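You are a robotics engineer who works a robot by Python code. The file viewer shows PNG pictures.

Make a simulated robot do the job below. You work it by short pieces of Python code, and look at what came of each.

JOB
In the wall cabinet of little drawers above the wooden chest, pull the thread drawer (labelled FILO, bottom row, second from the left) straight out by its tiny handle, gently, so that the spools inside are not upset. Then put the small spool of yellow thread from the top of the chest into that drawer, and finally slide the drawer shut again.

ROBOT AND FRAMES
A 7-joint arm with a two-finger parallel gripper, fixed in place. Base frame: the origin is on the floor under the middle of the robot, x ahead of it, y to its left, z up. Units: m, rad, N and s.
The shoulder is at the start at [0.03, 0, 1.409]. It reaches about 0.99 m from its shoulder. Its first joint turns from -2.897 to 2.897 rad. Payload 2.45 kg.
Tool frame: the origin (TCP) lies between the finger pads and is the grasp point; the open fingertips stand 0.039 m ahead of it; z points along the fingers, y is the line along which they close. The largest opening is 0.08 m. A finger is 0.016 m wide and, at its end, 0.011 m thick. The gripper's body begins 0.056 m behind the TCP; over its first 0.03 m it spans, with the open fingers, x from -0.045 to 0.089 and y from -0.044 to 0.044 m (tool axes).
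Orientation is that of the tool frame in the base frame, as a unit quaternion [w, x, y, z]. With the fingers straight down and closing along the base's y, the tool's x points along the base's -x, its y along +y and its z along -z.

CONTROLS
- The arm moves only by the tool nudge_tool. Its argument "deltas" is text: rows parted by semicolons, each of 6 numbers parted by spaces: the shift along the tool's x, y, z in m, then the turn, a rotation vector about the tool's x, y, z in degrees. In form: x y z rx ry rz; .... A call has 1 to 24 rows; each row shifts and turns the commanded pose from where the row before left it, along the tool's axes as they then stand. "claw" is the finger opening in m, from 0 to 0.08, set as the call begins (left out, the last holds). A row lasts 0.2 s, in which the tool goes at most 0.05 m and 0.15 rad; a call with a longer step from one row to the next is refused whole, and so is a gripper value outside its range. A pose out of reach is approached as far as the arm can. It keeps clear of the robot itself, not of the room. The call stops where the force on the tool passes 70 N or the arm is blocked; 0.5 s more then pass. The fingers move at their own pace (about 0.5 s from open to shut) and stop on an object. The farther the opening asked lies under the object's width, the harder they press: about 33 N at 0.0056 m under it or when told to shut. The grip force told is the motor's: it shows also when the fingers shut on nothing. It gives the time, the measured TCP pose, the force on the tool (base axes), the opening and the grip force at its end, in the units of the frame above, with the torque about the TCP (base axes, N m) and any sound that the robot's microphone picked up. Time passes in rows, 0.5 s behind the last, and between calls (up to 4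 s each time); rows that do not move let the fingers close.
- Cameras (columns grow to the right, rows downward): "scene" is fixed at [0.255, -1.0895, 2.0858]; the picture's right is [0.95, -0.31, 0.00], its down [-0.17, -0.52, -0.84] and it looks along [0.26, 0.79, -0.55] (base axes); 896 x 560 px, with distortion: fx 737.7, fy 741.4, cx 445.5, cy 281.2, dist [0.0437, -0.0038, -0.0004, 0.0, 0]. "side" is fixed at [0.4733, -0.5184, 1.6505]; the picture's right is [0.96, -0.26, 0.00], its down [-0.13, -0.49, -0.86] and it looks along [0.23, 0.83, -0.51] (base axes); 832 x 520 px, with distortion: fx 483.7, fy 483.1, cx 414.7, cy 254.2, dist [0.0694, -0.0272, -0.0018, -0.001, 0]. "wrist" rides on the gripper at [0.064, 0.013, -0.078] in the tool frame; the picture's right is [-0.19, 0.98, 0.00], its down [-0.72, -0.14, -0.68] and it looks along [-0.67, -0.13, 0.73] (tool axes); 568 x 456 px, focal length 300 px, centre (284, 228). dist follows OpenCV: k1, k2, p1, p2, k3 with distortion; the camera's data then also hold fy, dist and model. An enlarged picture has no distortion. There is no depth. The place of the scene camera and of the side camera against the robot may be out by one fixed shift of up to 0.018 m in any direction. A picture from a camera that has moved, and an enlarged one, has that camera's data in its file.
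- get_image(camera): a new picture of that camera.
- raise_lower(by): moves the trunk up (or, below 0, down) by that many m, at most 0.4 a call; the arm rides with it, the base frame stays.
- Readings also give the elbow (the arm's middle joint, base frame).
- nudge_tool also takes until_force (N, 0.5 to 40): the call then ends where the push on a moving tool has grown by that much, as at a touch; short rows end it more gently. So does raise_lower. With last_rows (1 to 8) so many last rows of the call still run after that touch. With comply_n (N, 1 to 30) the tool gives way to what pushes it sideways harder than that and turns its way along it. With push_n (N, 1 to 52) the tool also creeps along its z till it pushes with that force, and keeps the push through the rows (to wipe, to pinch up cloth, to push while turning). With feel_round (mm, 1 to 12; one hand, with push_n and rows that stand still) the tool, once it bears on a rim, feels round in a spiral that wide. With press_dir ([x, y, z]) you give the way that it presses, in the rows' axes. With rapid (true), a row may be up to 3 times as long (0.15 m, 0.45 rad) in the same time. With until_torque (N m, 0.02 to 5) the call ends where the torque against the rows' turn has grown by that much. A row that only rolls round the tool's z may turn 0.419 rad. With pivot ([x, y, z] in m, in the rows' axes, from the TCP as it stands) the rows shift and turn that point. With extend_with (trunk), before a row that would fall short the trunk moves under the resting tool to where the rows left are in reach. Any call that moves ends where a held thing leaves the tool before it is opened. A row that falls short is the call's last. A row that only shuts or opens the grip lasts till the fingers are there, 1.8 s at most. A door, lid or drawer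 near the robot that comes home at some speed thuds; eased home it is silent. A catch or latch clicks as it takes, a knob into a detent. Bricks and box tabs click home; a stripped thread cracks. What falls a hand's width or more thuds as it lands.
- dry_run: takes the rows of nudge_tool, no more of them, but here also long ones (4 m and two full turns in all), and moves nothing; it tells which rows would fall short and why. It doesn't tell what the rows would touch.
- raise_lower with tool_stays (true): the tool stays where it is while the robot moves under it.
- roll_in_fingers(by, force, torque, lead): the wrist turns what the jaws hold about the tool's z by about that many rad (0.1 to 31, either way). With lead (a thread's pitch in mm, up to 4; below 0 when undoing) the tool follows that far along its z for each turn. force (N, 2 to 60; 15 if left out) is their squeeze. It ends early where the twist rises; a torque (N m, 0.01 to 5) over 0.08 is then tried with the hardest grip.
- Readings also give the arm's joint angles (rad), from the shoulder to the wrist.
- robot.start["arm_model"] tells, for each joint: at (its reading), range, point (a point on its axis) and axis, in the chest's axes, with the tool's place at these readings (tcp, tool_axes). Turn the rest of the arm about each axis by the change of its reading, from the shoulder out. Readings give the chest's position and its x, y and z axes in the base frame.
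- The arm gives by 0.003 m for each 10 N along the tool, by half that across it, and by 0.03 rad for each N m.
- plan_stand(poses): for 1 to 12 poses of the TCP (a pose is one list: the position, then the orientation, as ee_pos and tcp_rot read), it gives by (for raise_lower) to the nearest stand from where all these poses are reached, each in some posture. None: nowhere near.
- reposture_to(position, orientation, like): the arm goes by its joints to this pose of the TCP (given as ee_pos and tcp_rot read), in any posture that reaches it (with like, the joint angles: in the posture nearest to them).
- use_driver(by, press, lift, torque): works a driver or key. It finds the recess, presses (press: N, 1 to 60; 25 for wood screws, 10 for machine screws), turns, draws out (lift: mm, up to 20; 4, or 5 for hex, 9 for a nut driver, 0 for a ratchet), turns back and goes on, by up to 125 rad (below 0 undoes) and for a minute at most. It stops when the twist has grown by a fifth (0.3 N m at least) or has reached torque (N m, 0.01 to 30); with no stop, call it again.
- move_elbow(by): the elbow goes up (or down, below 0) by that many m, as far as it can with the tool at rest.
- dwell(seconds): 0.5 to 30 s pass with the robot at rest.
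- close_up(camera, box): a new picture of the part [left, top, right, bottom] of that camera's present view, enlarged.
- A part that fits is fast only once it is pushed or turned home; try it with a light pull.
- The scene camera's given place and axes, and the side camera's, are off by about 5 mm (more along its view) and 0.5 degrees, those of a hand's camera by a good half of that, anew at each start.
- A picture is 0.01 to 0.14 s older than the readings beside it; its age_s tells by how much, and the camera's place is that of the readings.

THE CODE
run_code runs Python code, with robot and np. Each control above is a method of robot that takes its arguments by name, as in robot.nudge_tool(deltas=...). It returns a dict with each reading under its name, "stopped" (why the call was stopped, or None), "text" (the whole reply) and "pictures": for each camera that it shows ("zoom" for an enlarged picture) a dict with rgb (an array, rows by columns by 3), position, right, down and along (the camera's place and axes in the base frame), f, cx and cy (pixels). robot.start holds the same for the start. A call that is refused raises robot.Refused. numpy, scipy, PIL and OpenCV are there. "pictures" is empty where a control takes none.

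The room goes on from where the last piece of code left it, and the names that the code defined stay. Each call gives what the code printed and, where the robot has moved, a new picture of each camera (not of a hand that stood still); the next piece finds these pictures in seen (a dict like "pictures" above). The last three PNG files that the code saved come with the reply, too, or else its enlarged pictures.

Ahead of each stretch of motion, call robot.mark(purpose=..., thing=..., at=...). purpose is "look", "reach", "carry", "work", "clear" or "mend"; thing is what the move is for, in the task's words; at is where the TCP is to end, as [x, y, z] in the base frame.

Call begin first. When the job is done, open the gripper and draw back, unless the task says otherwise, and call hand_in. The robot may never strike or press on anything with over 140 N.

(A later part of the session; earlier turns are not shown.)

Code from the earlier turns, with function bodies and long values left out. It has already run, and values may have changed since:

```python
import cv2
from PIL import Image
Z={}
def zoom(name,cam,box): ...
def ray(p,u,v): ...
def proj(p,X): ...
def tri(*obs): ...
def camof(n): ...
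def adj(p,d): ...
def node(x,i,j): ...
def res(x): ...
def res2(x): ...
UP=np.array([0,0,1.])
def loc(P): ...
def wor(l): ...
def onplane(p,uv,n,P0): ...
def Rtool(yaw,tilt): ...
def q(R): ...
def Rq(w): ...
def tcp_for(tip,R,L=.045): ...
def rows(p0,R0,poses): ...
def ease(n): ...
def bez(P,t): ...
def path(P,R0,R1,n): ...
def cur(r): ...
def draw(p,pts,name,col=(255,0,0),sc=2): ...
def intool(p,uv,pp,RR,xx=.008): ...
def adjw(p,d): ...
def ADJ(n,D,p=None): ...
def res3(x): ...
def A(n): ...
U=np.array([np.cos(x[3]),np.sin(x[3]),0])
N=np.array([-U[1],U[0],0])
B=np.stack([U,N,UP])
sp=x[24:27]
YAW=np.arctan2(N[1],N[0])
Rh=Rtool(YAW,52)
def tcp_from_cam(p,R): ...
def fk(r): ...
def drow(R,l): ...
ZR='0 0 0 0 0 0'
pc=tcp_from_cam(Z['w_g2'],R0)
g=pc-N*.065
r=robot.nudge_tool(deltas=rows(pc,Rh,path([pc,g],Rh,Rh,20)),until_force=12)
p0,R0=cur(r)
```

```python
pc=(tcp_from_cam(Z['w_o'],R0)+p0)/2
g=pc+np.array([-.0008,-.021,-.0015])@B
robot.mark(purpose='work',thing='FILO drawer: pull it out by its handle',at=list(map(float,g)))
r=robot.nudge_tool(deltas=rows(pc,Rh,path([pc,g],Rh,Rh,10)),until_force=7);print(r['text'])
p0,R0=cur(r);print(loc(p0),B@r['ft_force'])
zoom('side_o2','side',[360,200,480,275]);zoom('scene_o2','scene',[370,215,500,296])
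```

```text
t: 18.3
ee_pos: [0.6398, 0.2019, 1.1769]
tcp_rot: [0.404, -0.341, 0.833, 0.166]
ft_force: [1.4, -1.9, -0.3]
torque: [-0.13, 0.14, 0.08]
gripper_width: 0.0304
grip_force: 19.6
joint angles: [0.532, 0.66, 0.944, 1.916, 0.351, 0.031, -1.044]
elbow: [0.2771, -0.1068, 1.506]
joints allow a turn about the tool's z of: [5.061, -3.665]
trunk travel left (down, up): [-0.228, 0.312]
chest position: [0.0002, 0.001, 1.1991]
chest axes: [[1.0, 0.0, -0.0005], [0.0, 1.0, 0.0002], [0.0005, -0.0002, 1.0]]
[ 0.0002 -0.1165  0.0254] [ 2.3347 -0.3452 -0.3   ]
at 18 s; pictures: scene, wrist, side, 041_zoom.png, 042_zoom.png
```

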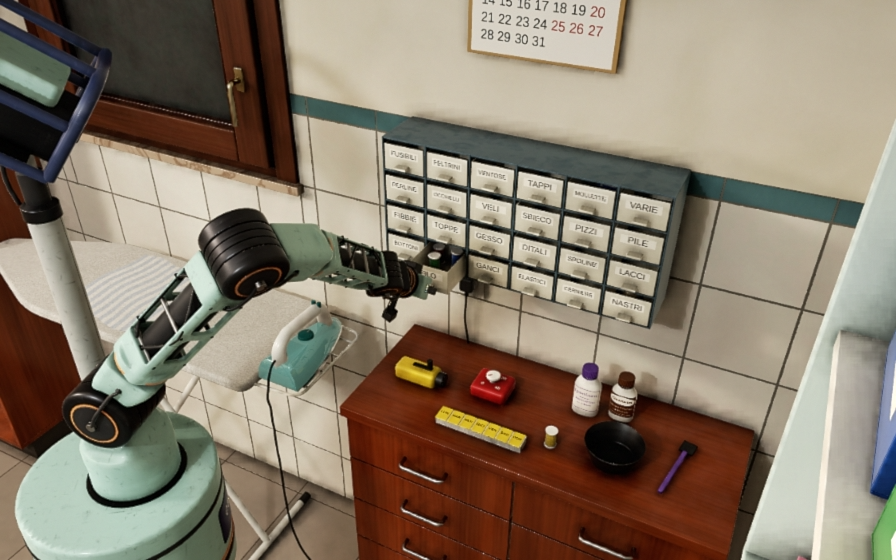

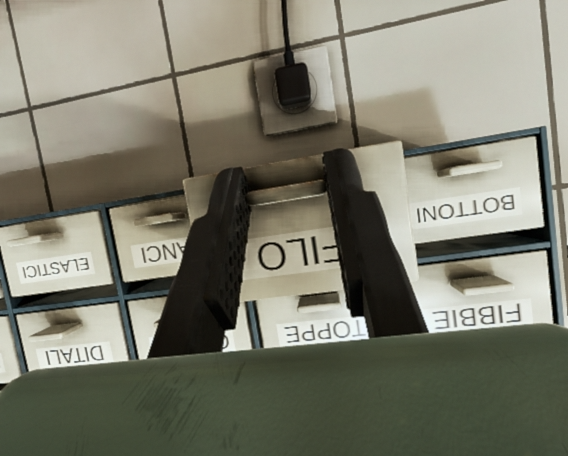

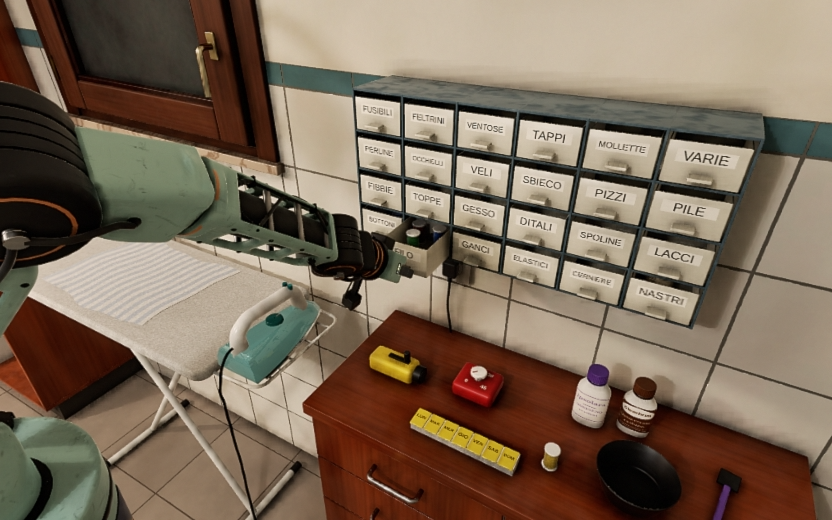

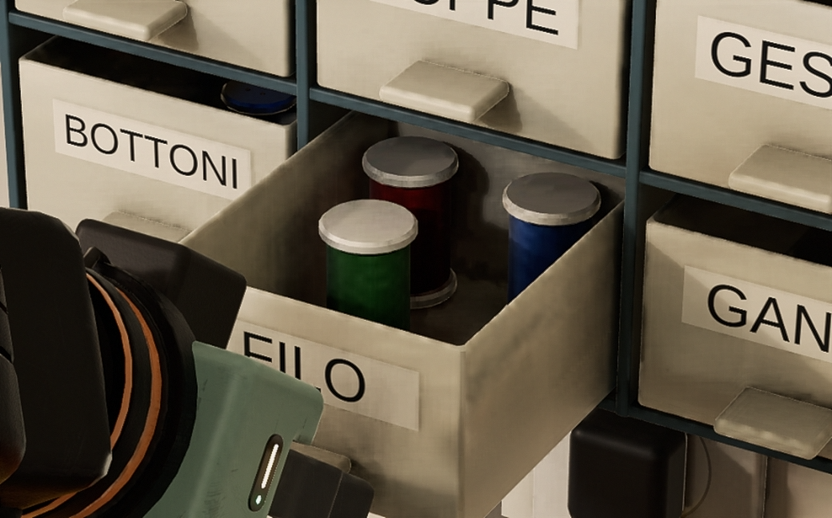

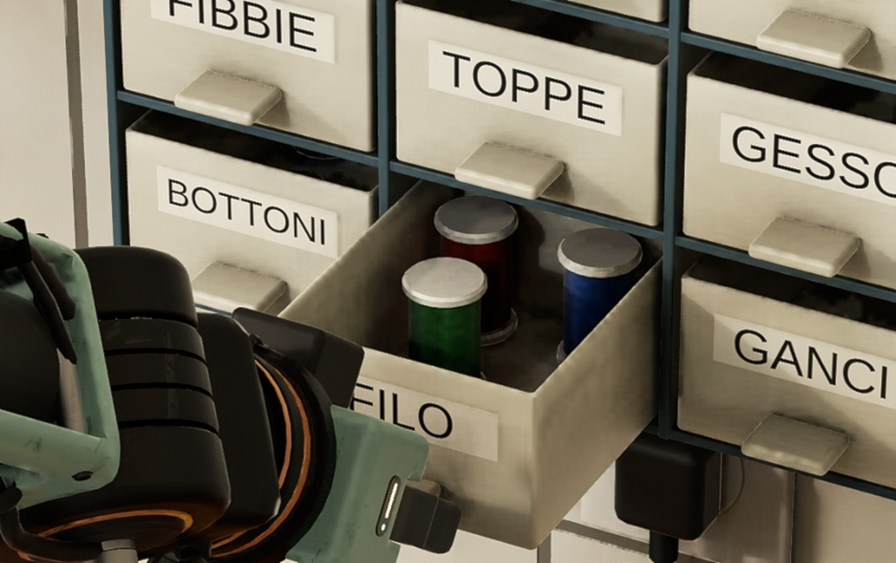

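```python
p_open=p0.copy()
for n,uv in[('side_o2',(463,347)),('scene_o2',(533,394))]:print('front TR',loc(onplane(A(n),uv,U,wor([.0478,0,0]))))
INS={'green':((367.5,222),(444,278.5)),'red':((410,157),(476,215.5)),'blue':((551,194),(599.5,249))}
for k,(a,b) in INS.items():print(k,loc(onplane(A('side_o2'),a,UP,wor([0,0,.05]))),loc(onplane(A('scene_o2'),b,UP,wor([0,0,.05]))))
for h in(.90,.91,.92):
    print(h,[onplane(A('side_spool'),uv,UP,np.array([0,0,h]))[:2] for uv in[(700,177),(662,240),(662,320),(720,420)]],[onplane(A('w_spool'),uv,UP,np.array([0,0,h]))[:2] for uv in[(250,383),(165,357),(85,388)]])
TILT=25
Rs=Rtool(np.radians(-5),TILT)
cross=sp-[0,0,.008]
gs=cross-Rs.apply([0,0,.005]);pres=gs-Rs.apply([0,0,.065])
b=p0-N*.04
ps=path([p0,b],Rh,Rh,4)+path([b,b-N*.03+U*.15,pres-Rs.apply([0,0,.1]),pres],Rh,Rs,18)+[(gs,Rs)]
print(robot.dry_run(deltas=rows(p0,Rh,ps))['text']);print(np.array([loc(p) for p,R in ps]))
```

```text
front TR [ 0.0478 -0.0883  0.0638]
front TR [ 0.0478 -0.0898  0.0649]
green [-0.02   -0.0193  0.05  ] [-0.0204 -0.0192  0.05  ]
red [-0.0293  0.0217  0.05  ] [-0.0297  0.0219  0.05  ]
blue [0.017  0.0213 0.05  ] [0.0168 0.0212 0.05  ]
0.9 [array([ 0.9573, -0.0447]), array([ 0.9334, -0.0611]), array([ 0.918 , -0.0847]), array([ 0.9155, -0.1169])] [array([ 0.9412, -0.0668]), array([ 0.917 , -0.1045]), array([ 0.9278, -0.15  ])]
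0.91 [array([ 0.9509, -0.051 ]), array([ 0.9273, -0.0672]), array([ 0.9121, -0.0905]), array([ 0.9096, -0.1222])] [array([ 0.934 , -0.0643]), array([ 0.9102, -0.1015]), array([ 0.9207, -0.1463])]
0.92 [array([ 0.9444, -0.0573]), array([ 0.9211, -0.0733]), array([ 0.9061, -0.0963]), array([ 0.9037, -0.1276])] [array([ 0.9268, -0.0618]), array([ 0.9033, -0.0984]), array([ 0.9137, -0.1426])]
every row is in reach
[[ 0.0002 -0.1227  0.0254]
 [ 0.0002 -0.1365  0.0254]
 [ 0.0002 -0.1502  0.0254]
 [ 0.0002 -0.1565  0.0254]
 [ 0.0042 -0.1573  0.0253]
 [ 0.0155 -0.1594  0.0249]
 [ 0.033  -0.1624  0.0233]
 [ 0.0554 -0.1656  0.0196]
 [ 0.0813 -0.1686  0.0129]
 [ 0.1095 -0.1708  0.0026]
 [ 0.1386 -0.1718 -0.0114]
 [ 0.1674 -0.1716 -0.029 ]
 [ 0.1947 -0.1701 -0.0494]
 [ 0.2195 -0.1675 -0.0716]
 [ 0.2412 -0.1638 -0.0946]
 [ 0.2593 -0.1596 -0.1171]
 [ 0.2737 -0.1551 -0.138 ]
 [ 0.2846 -0.1507 -0.1563]
 [ 0.2923 -0.1467 -0.1714]
 [ 0.2972 -0.1436 -0.1826]
 [ 0.3    -0.1416 -0.1896]
 [ 0.3008 -0.1408 -0.1921]
 [ 0.3218 -0.1231 -0.251 ]]
at 18 s; pictures: scene, wrist, side
```

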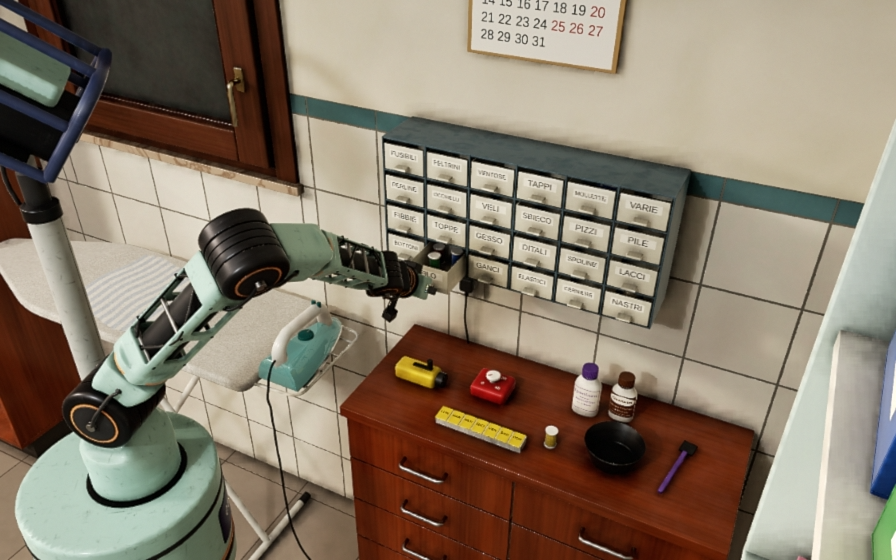

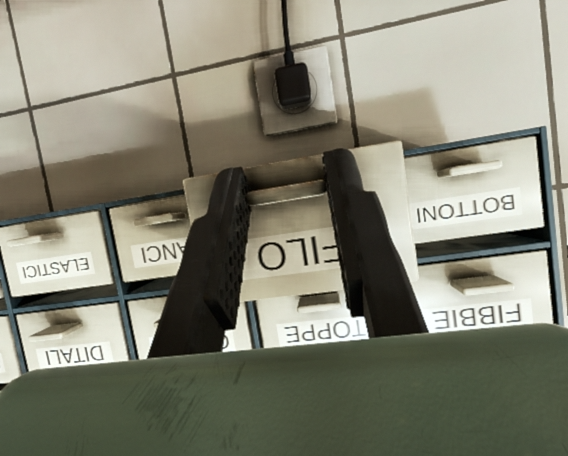

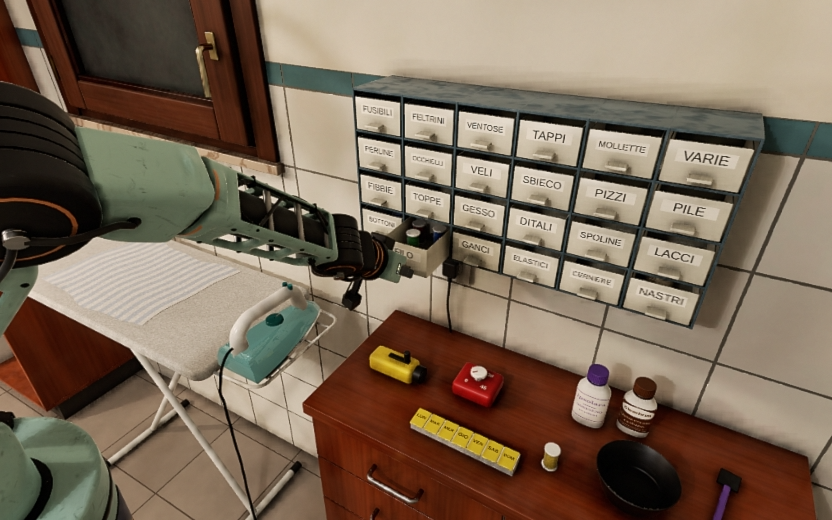

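```python
robot.mark(purpose='clear',thing='handle of the FILO drawer',at=list(map(float,b)))
r=robot.nudge_tool(deltas='; '.join([ZR]*3)+'; '+rows(p0,Rh,path([p0,b],Rh,Rh,5)),claw=0.041);print(r['text'])
p0,R0=cur(r)
assert r['stopped'] is None and r['gripper_width']>.037
robot.mark(purpose='reach',thing='small spool of yellow thread',at=list(map(float,pres)))
r=robot.nudge_tool(deltas=rows(p0,R0,path([p0,p0-N*.03+U*.15,pres-Rs.apply([0,0,.1]),pres],R0,Rs,18)),claw=0.046);print(r['text'])
p0,R0=cur(r);print(p0-pres,np.degrees((Rs.inv()*R0).as_rotvec()))
zoom('side_o3','side',[360,200,480,275]);zoom('side_s','side',[460,390,620,490]);zoom('w_s','wrist',[170,20,390,196])
```

```text
t: 21.2
ee_pos: [0.6109, 0.1743, 1.1777]
tcp_rot: [0.404, -0.341, 0.833, 0.166]
ft_force: [-0.7, 0.0, 0.6]
torque: [0.03, -0.02, 0.04]
gripper_width: 0.0406
grip_force: 0.0
joint angles: [0.682, 0.649, 1.052, 2.019, 0.326, 0.01, -1.059]
elbow: [0.2533, -0.139, 1.5095]
joints allow a turn about the tool's z of: [6.283, -5.061]
trunk travel left (down, up): [-0.228, 0.312]
chest position: [-0.0, 0.0012, 1.1991]
chest axes: [[1.0, 0.0, -0.0003], [0.0, 1.0, 0.0], [0.0003, 0.0, 1.0]]
t: 25.3
ee_pos: [0.835, -0.0284, 0.9576]
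tcp_rot: [0.218, 0.043, 0.975, -0.01]
ft_force: [0.2, 0.0, -0.7]
torque: [-0.01, 0.02, 0.01]
gripper_width: 0.0453
grip_force: 0.0
joint angles: [-0.099, 1.18, -0.276, 1.014, 0.382, 0.546, -0.15]
elbow: [0.4195, 0.03, 1.3163]
joints allow a turn about the tool's z of: [3.491, -3.491]
trunk travel left (down, up): [-0.228, 0.312]
chest position: [0.0001, 0.0012, 1.1987]
chest axes: [[1.0, 0.0, -0.0005], [0.0, 1.0, 0.0001], [0.0005, -0.0001, 1.0]]
[ 0.0007  0.0002 -0.0019] [ 0.0645 -0.2088  0.0362]
at 25 s; pictures: scene, wrist, side, 048_zoom.png, 049_zoom.png, 050_zoom.png
```

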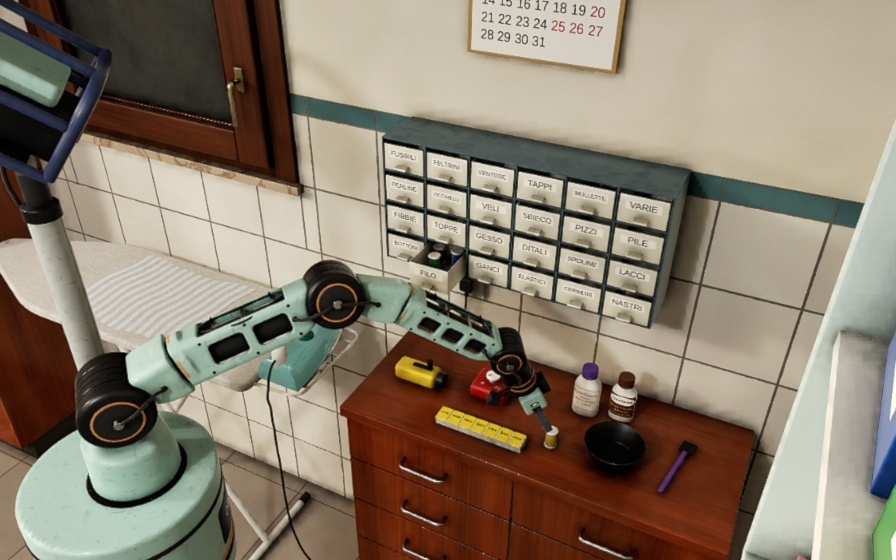

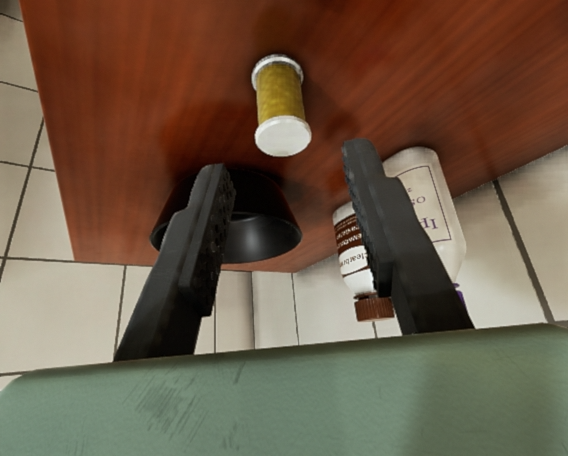

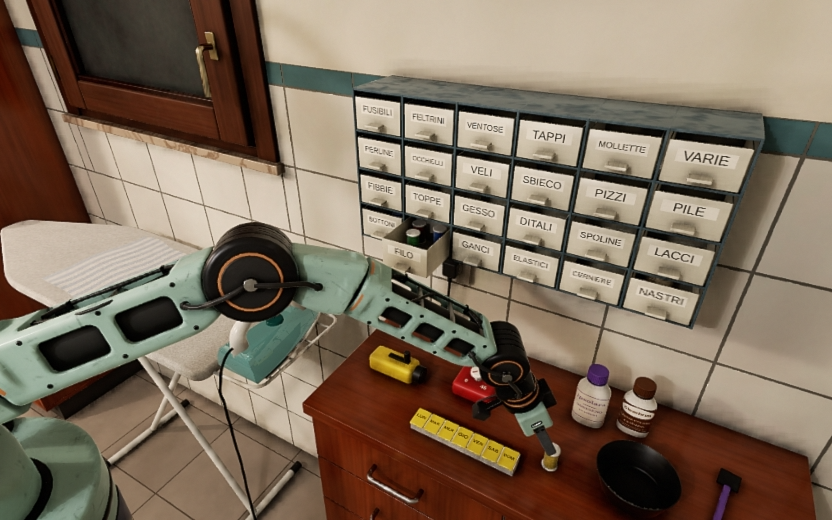

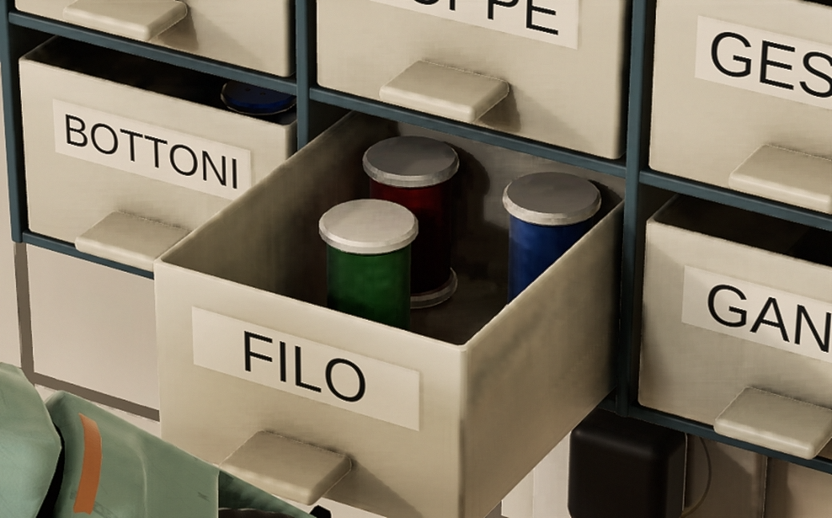

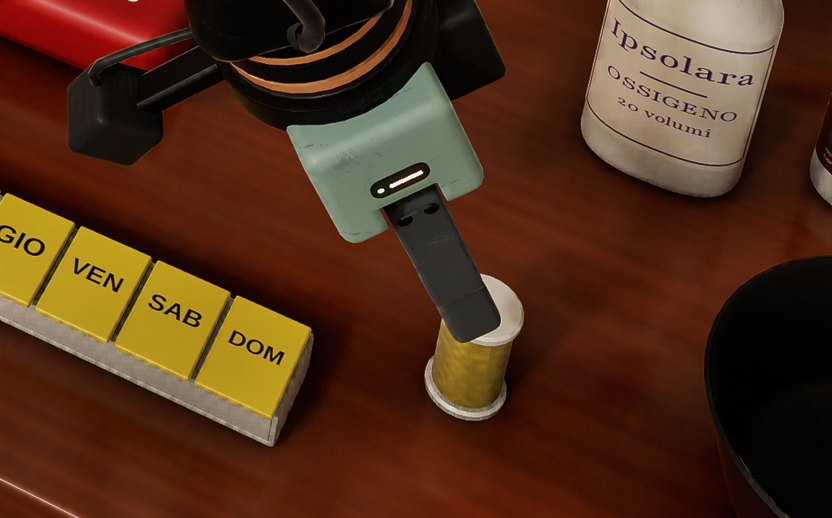

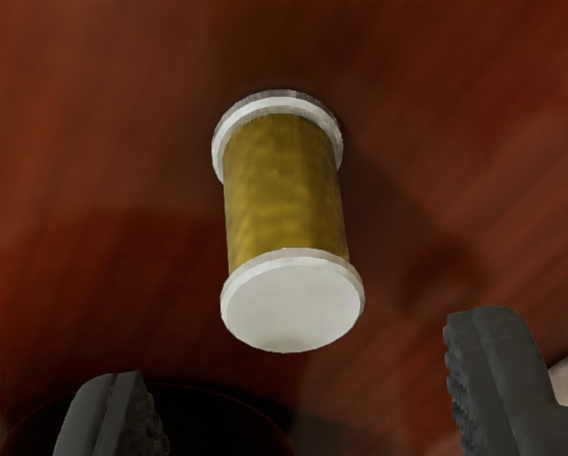

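```python
P,e=tri((A('w_s'),292.5,304.5),(A('side_spool'),404,202),(A('scene_spool'),429,269));print(P,e,sp)
pc=tcp_from_cam(Z['w_s'],R0);print(pc,p0,fk(r))
Pw=onplane(A('w_s'),(292.5,304.5),UP,P);print(Pw,'tool',R0.inv().apply(Pw-pc))
print('dia',np.linalg.norm(onplane(A('w_s'),(220,305),UP,P-[0,0,.0015])-onplane(A('w_s'),(365,294),UP,P-[0,0,.0015])))
for uv in[(139,372),(447,314)]:print('tip',intool(A('w_s'),uv,pc,R0))
for h in(.038,.04,.042,.044):
    t=np.linspace(0,6.28,60);C=Pw+np.stack([.0134*np.cos(t),.0134*np.sin(t),0*t-h],1)
    print(h,proj(A('side_spool'),C)[:,1].max(),proj(A('w_s'),C)[:,1].min())
```

```text
[ 0.8629 -0.0326  0.9056] [0.4, 0.3, 0.2] [ 0.8638 -0.0312  0.904 ]
[ 0.8347 -0.028   0.959 ] [ 0.835  -0.0284  0.9576] [ 0.8341 -0.0277  0.958 ]
[ 0.8623 -0.0327  0.9056] tool [-0.0025 -0.0022  0.0602]
dia 0.02771154646868705
tip [ 0.008  -0.0239  0.026 ]
tip [0.008  0.0226 0.0269]
0.038 324.26652577578477 97.69326472568235
0.04 328.4656877549677 90.30995306196314
0.042 332.6550578323594 83.00028427399712
0.044 336.8346702182429 75.76316203243113
at 25 s; pictures: none, as the robot has not moved
```

```python
gs=pc+R0.apply([.0009,-.0015,.0625])
robot.mark(purpose='reach',thing='small spool of yellow thread',at=list(map(float,gs)))
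r=robot.nudge_tool(deltas=rows(pc,R0,path([pc,gs],R0,Rs,8)));print(r['text'])
p0,R0=cur(r);zoom('w_s2','wrist',[170,90,410,283]);zoom('side_s2','side',[460,390,620,490])
pc=tcp_from_cam(Z['w_s2'],R0);print(pc-gs,p0-gs)
```

```text
t: 27.5
ee_pos: [0.8616, -0.0317, 0.9016]
tcp_rot: [0.217, 0.042, 0.975, -0.01]
ft_force: [-0.3, 0.5, 0.1]
torque: [0.02, 0.02, -0.02]
gripper_width: 0.0453
grip_force: 0.0
joint angles: [-0.07, 1.367, -0.283, 0.768, 0.375, 0.602, -0.106]
elbow: [0.4329, 0.0165, 1.245]
joints allow a turn about the tool's z of: [3.316, -3.316]
trunk travel left (down, up): [-0.228, 0.312]
chest position: [0.0001, 0.0012, 1.1987]
chest axes: [[1.0, 0.0, -0.0004], [0.0, 1.0, 0.0], [0.0004, 0.0, 1.0]]
[ 0.0007  0.0016 -0.0001] [ 0.0013  0.0001 -0.0005]
at 27 s; pictures: scene, wrist, side, 053_zoom.png, 054_zoom.png
```

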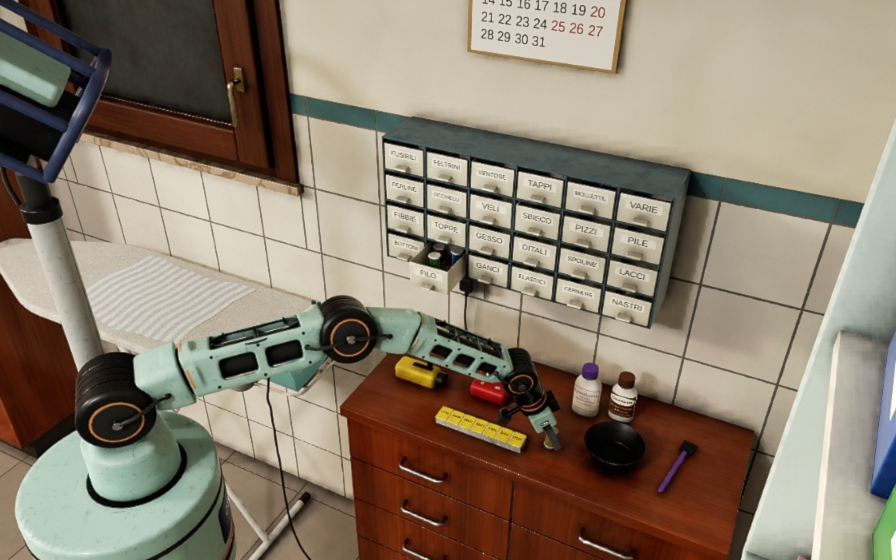

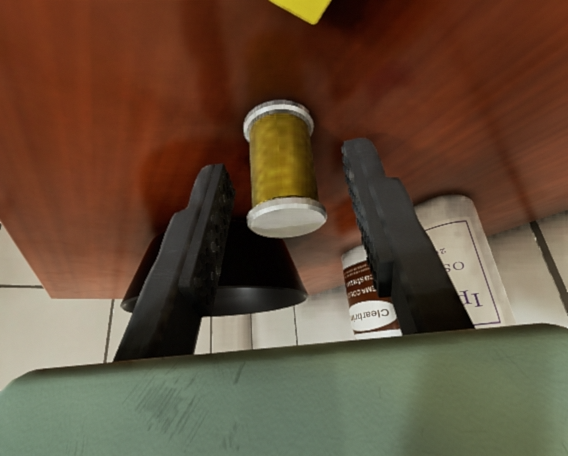

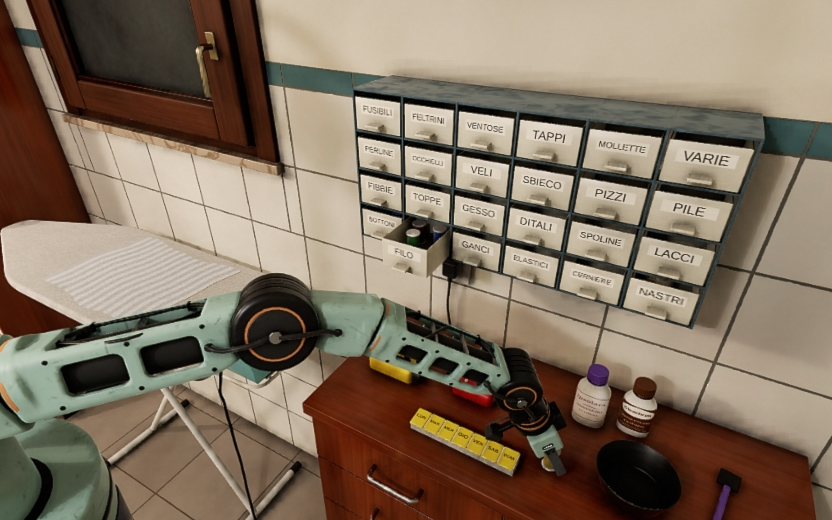

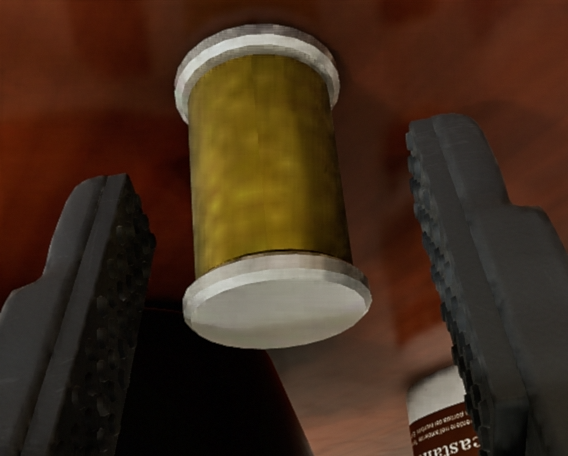

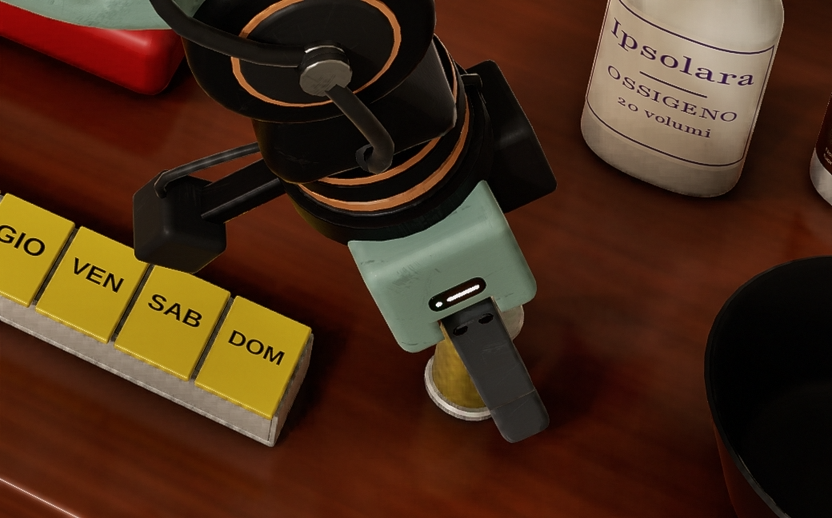

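```python
def top_in_tool(n,a,b,pc,R0,dia=.0278):
    o,d1=ray(A(n),*a);o,d2=ray(A(n),*b);m=d1+d2;m/=np.linalg.norm(m)
    return R0.inv().apply(o+m*dia/np.linalg.norm(d1-d2)-pc)
print(top_in_tool('w_s2',(183,309),(371,294),pc,R0))
r=robot.nudge_tool(deltas='0 -0.0007 0 0 0 0; '+'; '.join([ZR]*3),claw=0.023);print(r['text'])
p0,R0=cur(r);zoom('w_s3','wrist',[170,90,410,283]);zoom('side_s3','side',[460,390,620,490])
pc=tcp_from_cam(Z['w_s3'],R0);print(pc,p0)
```

```text
[-0.0038 -0.0015  0.0027]
t: 28.8
ee_pos: [0.8608, -0.0322, 0.9012]
tcp_rot: [0.216, 0.042, 0.976, -0.009]
ft_force: [0.2, -0.7, -0.1]
mean force: [-0.06, 0.19, -0.2]
torque: [0.01, 0.06, 0.0]
gripper_width: 0.0274
grip_force: 19.0
joint angles: [-0.068, 1.37, -0.284, 0.761, 0.374, 0.607, -0.106]
elbow: [0.4336, 0.0136, 1.242]
joints allow a turn about the tool's z of: [3.316, -3.316]
trunk travel left (down, up): [-0.228, 0.312]
chest position: [0.0001, 0.0012, 1.1987]
chest axes: [[1.0, 0.0, -0.0004], [0.0, 1.0, 0.0], [0.0004, 0.0, 1.0]]
[ 0.8604 -0.032   0.9012] [ 0.8608 -0.0322  0.9012]
at 29 s; pictures: scene, wrist, side, 057_zoom.png, 058_zoom.png
```

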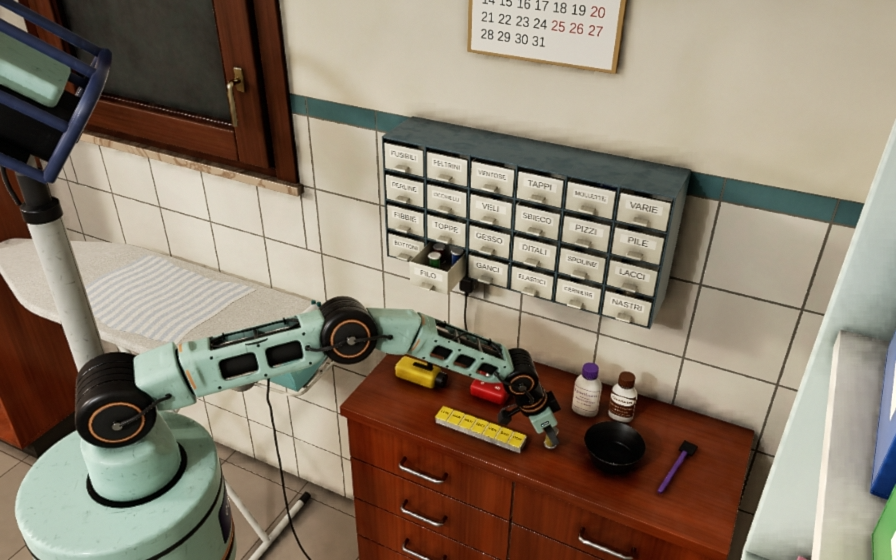

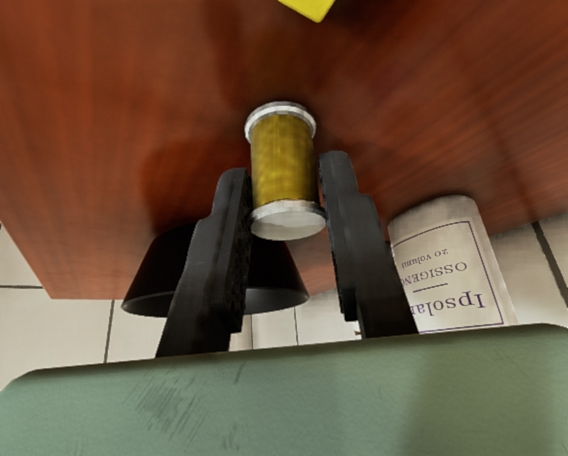

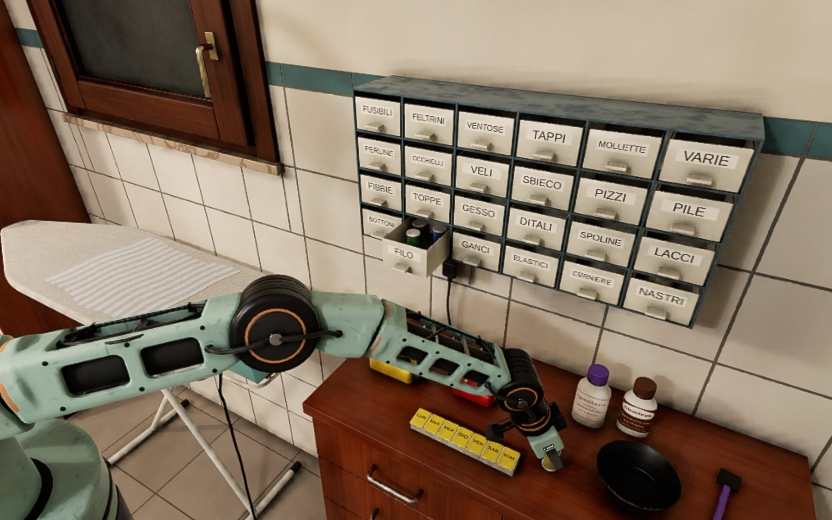

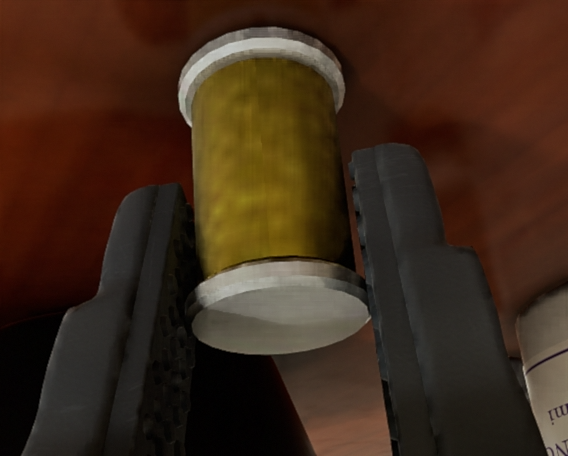

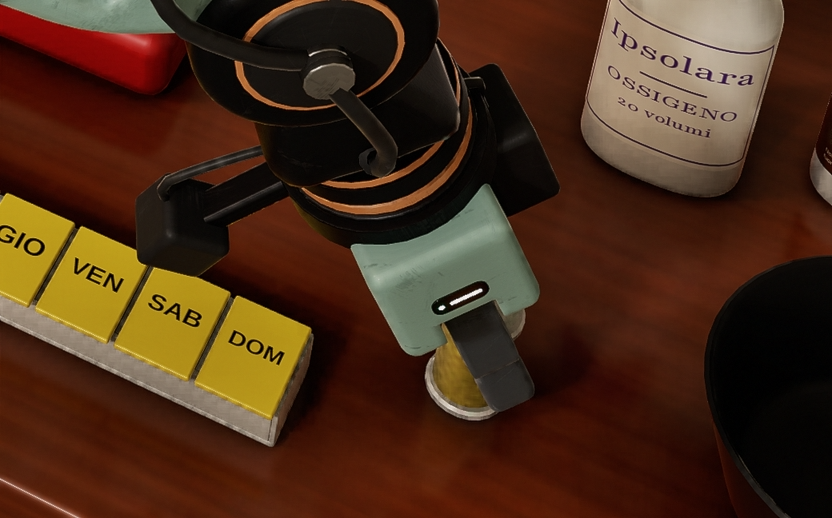

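```python
Rp=Rtool(YAW,TILT)
hov=wor([.003,-.064,.122])
ps=path([p0,p0+UP*.2-N*.03,hov+UP*.06+U*.14-N*.1,hov],R0,Rp,24)
def boxpts(a,b,k=5): return np.stack(np.meshgrid(*[np.linspace(u,v,k) for u,v in zip(a,b)]),-1).reshape(-1,3)
hand=np.vstack([boxpts([-.045,-.044,-.25],[.045,.044,-.056],7),boxpts([.04,-.01,-.11],[.095,.04,-.056]),boxpts([-.009,-.034,-.056],[.009,.034,.021])])
def bd(L,a,b): return np.linalg.norm(np.maximum(0,np.maximum(np.array(a)-L,L-np.array(b))),axis=1).min()
cl=[]
for p,R in ps:
    L=loc(np.vstack([p+R.apply(hand),p+boxpts([-.015,-.015,-.038],[.015,.015,.005])]))
    cl.append((bd(L,[-.16,-.025,0],[.475,.14,.305]),bd(L,[-.05,-.112,0],[.05,0,.065])))
cl=np.array(cl);print(cl.T)
d=rows(p0,R0,ps);t=robot.dry_run(deltas=d)['text'];print(t)
if cl.min()>.015 and 'every row' in t:
    robot.mark(purpose='carry',thing='small spool of yellow thread',at=list(map(float,hov)))
    r=robot.nudge_tool(deltas=d);print(r['text'])
    p0,R0=cur(r);print(loc(p0),np.degrees((Rp.inv()*R0).as_rotvec()))
    zoom('side_h','side',[345,175,505,275]);zoom('scene_h','scene',[360,195,520,295]);zoom('w_h','wrist',[120,0,440,257]);print(loc(tcp_from_cam(Z['w_h'],R0)))
```

```text
[[0.1046 0.1044 0.1032 0.102  0.0984 0.094  0.0882 0.0808 0.0803 0.0826 0.0839 0.084  0.0827 0.0798 0.0755 0.0698 0.0629 0.0553 0.0473 0.0382 0.0301 0.0236
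  0.0193 0.0178]
 [0.1571 0.1571 0.1579 0.1603 0.1635 0.1661 0.1677 0.1661 0.1608 0.151  0.137  0.1194 0.1055 0.0845 0.0601 0.043  0.0304 0.027  0.0286 0.0277 0.0251 0.0222
  0.0199 0.019 ]]
every row is in reach
t: 34.0
ee_pos: [0.6796, 0.2355, 1.2743]
tcp_rot: [0.201, -0.371, 0.903, 0.083]
ft_force: [-0.2, 0.6, 0.1]
torque: [0.0, -0.01, -0.01]
gripper_width: 0.0275
grip_force: 19.4
joint angles: [-0.271, 0.543, 0.031, 1.312, 0.236, 0.909, -0.597]
elbow: [0.2616, 0.0677, 1.5257]
joints allow a turn about the tool's z of: [4.014, -3.142]
trunk travel left (down, up): [-0.228, 0.312]
chest position: [-0.0002, 0.0005, 1.1985]
chest axes: [[1.0, 0.0, -0.0003], [0.0, 1.0, -0.0001], [0.0003, 0.0001, 1.0]]
[ 0.0044 -0.0646  0.1228] [ 0.0093 -0.1158  0.1222]
[ 0.0051 -0.0634  0.1227]
at 34 s; pictures: scene, wrist, side, 062_zoom.png, 063_zoom.png, 064_zoom.png
```

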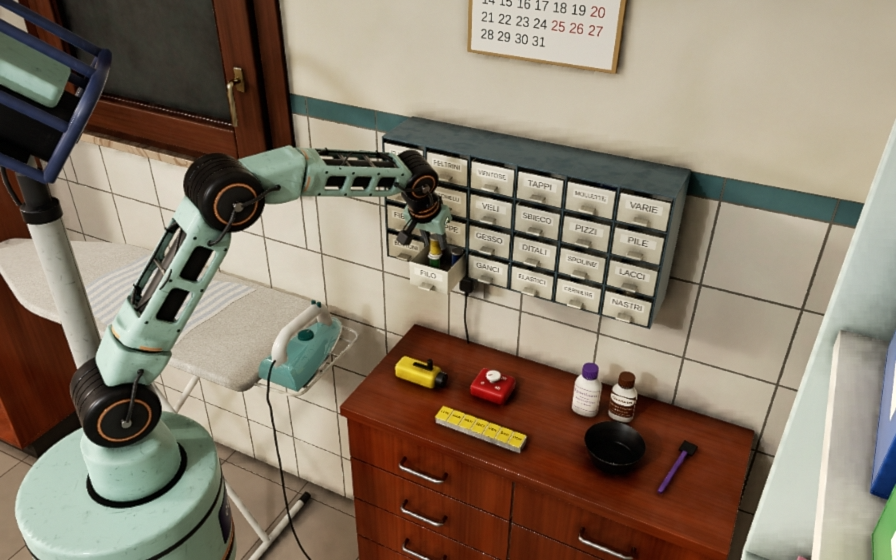

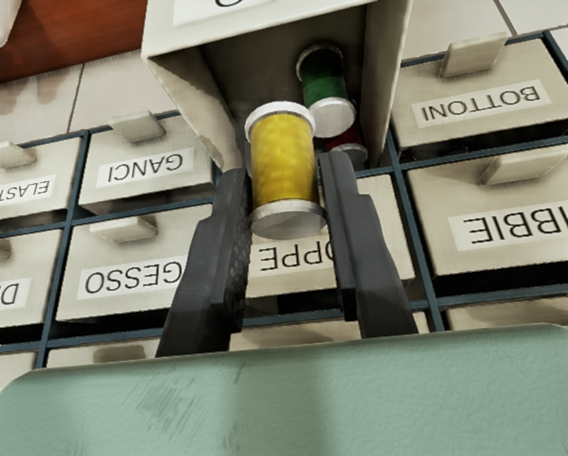

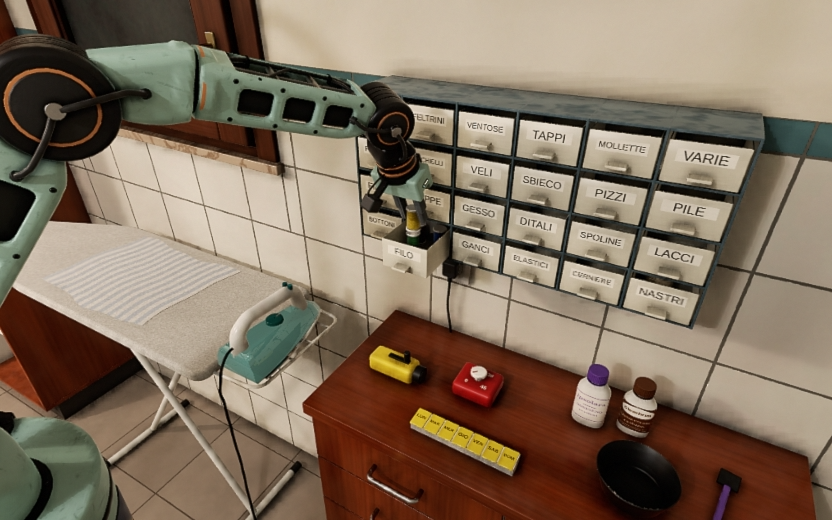

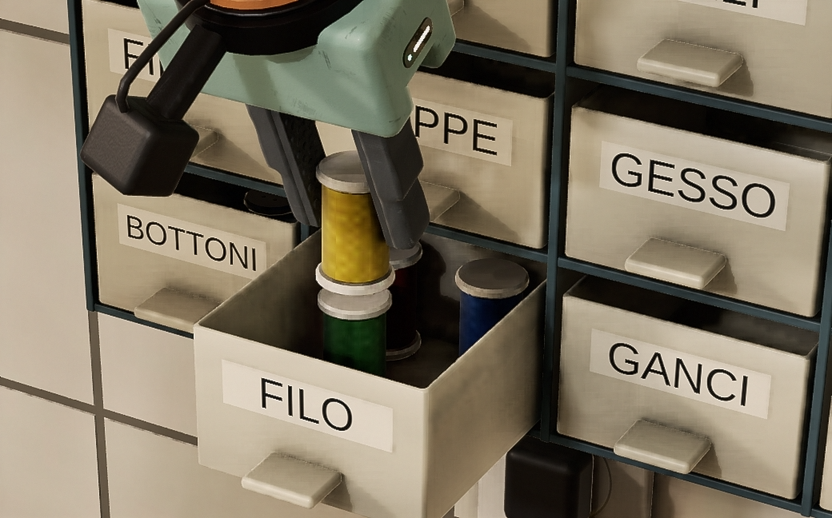

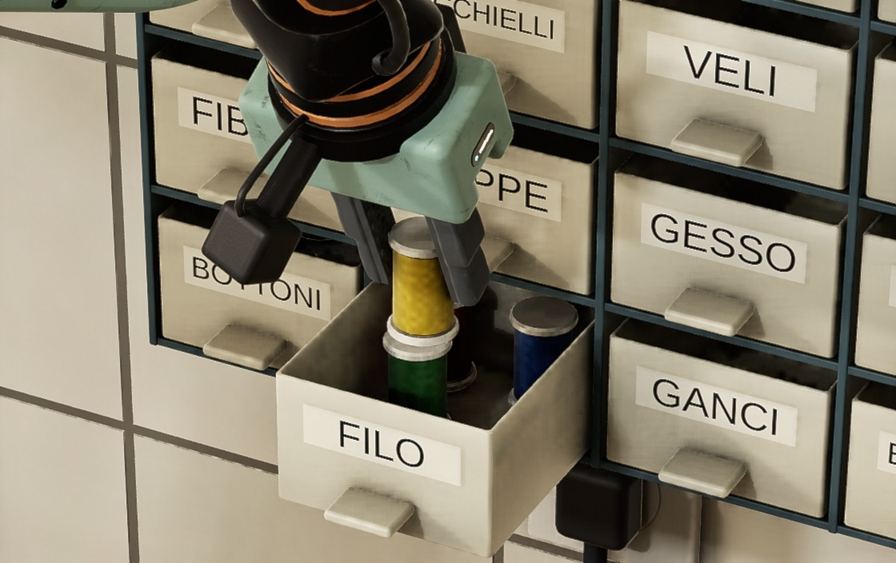

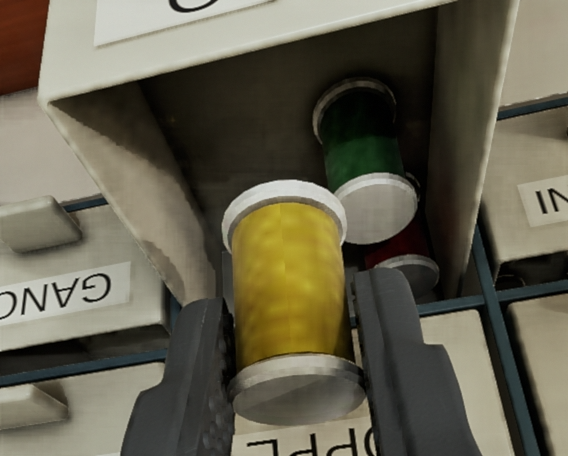

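```python
P,e=tri((A('w_h'),374,211),(A('side_o2'),367.5,222),(A('scene_o2'),444,278.5));print('green',loc(P),e)
P,e=tri((A('w_h'),298,396),(A('side_h'),353,168),(A('scene_h'),423,234));print('yellow top',loc(P),e)
P,e=tri((A('w_h'),38,96),(A('side_o2'),463,347),(A('scene_o2'),533,394));print('front TR',loc(P),e)
for uv in[(50,102),(250,52),(450,3)]:print('inner rim',loc(onplane(A('w_h'),uv,UP,P)))
P,e=tri((A('w_h'),284,226),(A('side_h'),355,274),(A('scene_h'),423,327));print('yellow bottom flange',loc(P),e)
print('floor corner',loc(onplane(A('w_h'),(143,85),U,wor([.046,0,0]))),loc(onplane(A('w_h'),(185,180),U,wor([.046,0,0]))),loc(onplane(A('w_h'),(432,100),U,wor([-.046,0,0]))))
```

```text
green [-0.0181 -0.0232  0.0524] [0.2, 0.3, 0.4]
yellow top [ 0.0053 -0.0631  0.1265] [0.6, 0.2, 0.7]
front TR [ 0.0478 -0.0887  0.0643] [0.4, 0.3, 0.5]
inner rim [ 0.0466 -0.0865  0.0643]
inner rim [ 0.0051 -0.087   0.0643]
inner rim [-0.0321 -0.0872  0.0643]
yellow bottom flange [ 0.005 -0.062  0.085] [0.0, 0.2, 0.2]
floor corner [ 0.046  -0.0469  0.0077] [ 0.046  -0.0107  0.0107] [-0.046  -0.0118 -0.0011]
at 34 s; pictures: none, as the robot has not moved
```

```python
pc=(tcp_from_cam(Z['w_h'],R0)+p0)/2
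g=wor([.005,-.0618,.0455]);mid=wor([.005,-.0618,.053])
ps=[(pc+(mid-pc)*t,Rp) for t in np.cumsum([.02,.05,.08,.09,.1,.1,.1,.1,.1,.09,.08,.055,.035])]+[(mid+(g-mid)*t,Rp) for t in np.linspace(1/6,1,6)]
robot.mark(purpose='carry',thing='small spool of yellow thread into the FILO drawer',at=list(map(float,g)))
r=robot.nudge_tool(deltas=rows(pc,R0,ps),until_force=2.5);print(r['text'])
p0,R0=cur(r);print(loc(p0),B@r['ft_force'])
zoom('side_p','side',[345,185,485,272]);zoom('scene_p','scene',[360,205,510,299]);zoom('w_p','wrist',[120,40,440,297]);print(loc(tcp_from_cam(Z['w_p'],R0)))
```

```text
t: 38.9
ee_pos: [0.6809, 0.238, 1.202]
tcp_rot: [0.201, -0.372, 0.903, 0.084]
ft_force: [0.2, 0.6, 1.7]
torque: [-0.03, 0.0, -0.01]
gripper_width: 0.0275
grip_force: 18.8
joint angles: [-0.276, 0.597, 0.023, 1.424, 0.279, 0.75, -0.658]
elbow: [0.2805, 0.0698, 1.514]
joints allow a turn about the tool's z of: [4.014, -3.142]
trunk travel left (down, up): [-0.228, 0.312]
chest position: [-0.0003, 0.0004, 1.1988]
chest axes: [[1.0, 0.0, -0.0002], [0.0, 1.0, -0.0001], [0.0002, 0.0001, 1.0]]
stopped in row 19: the force on the tool changed by as much as was asked; the commanded pose now lies on the row's line, as far along as the tool got
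[ 0.0035 -0.0619  0.0505] [-0.2849  0.5647  1.7   ]
[ 0.005  -0.062   0.0483]
at 39 s; pictures: scene, wrist, side, 067_zoom.png, 068_zoom.png, 069_zoom.png
```

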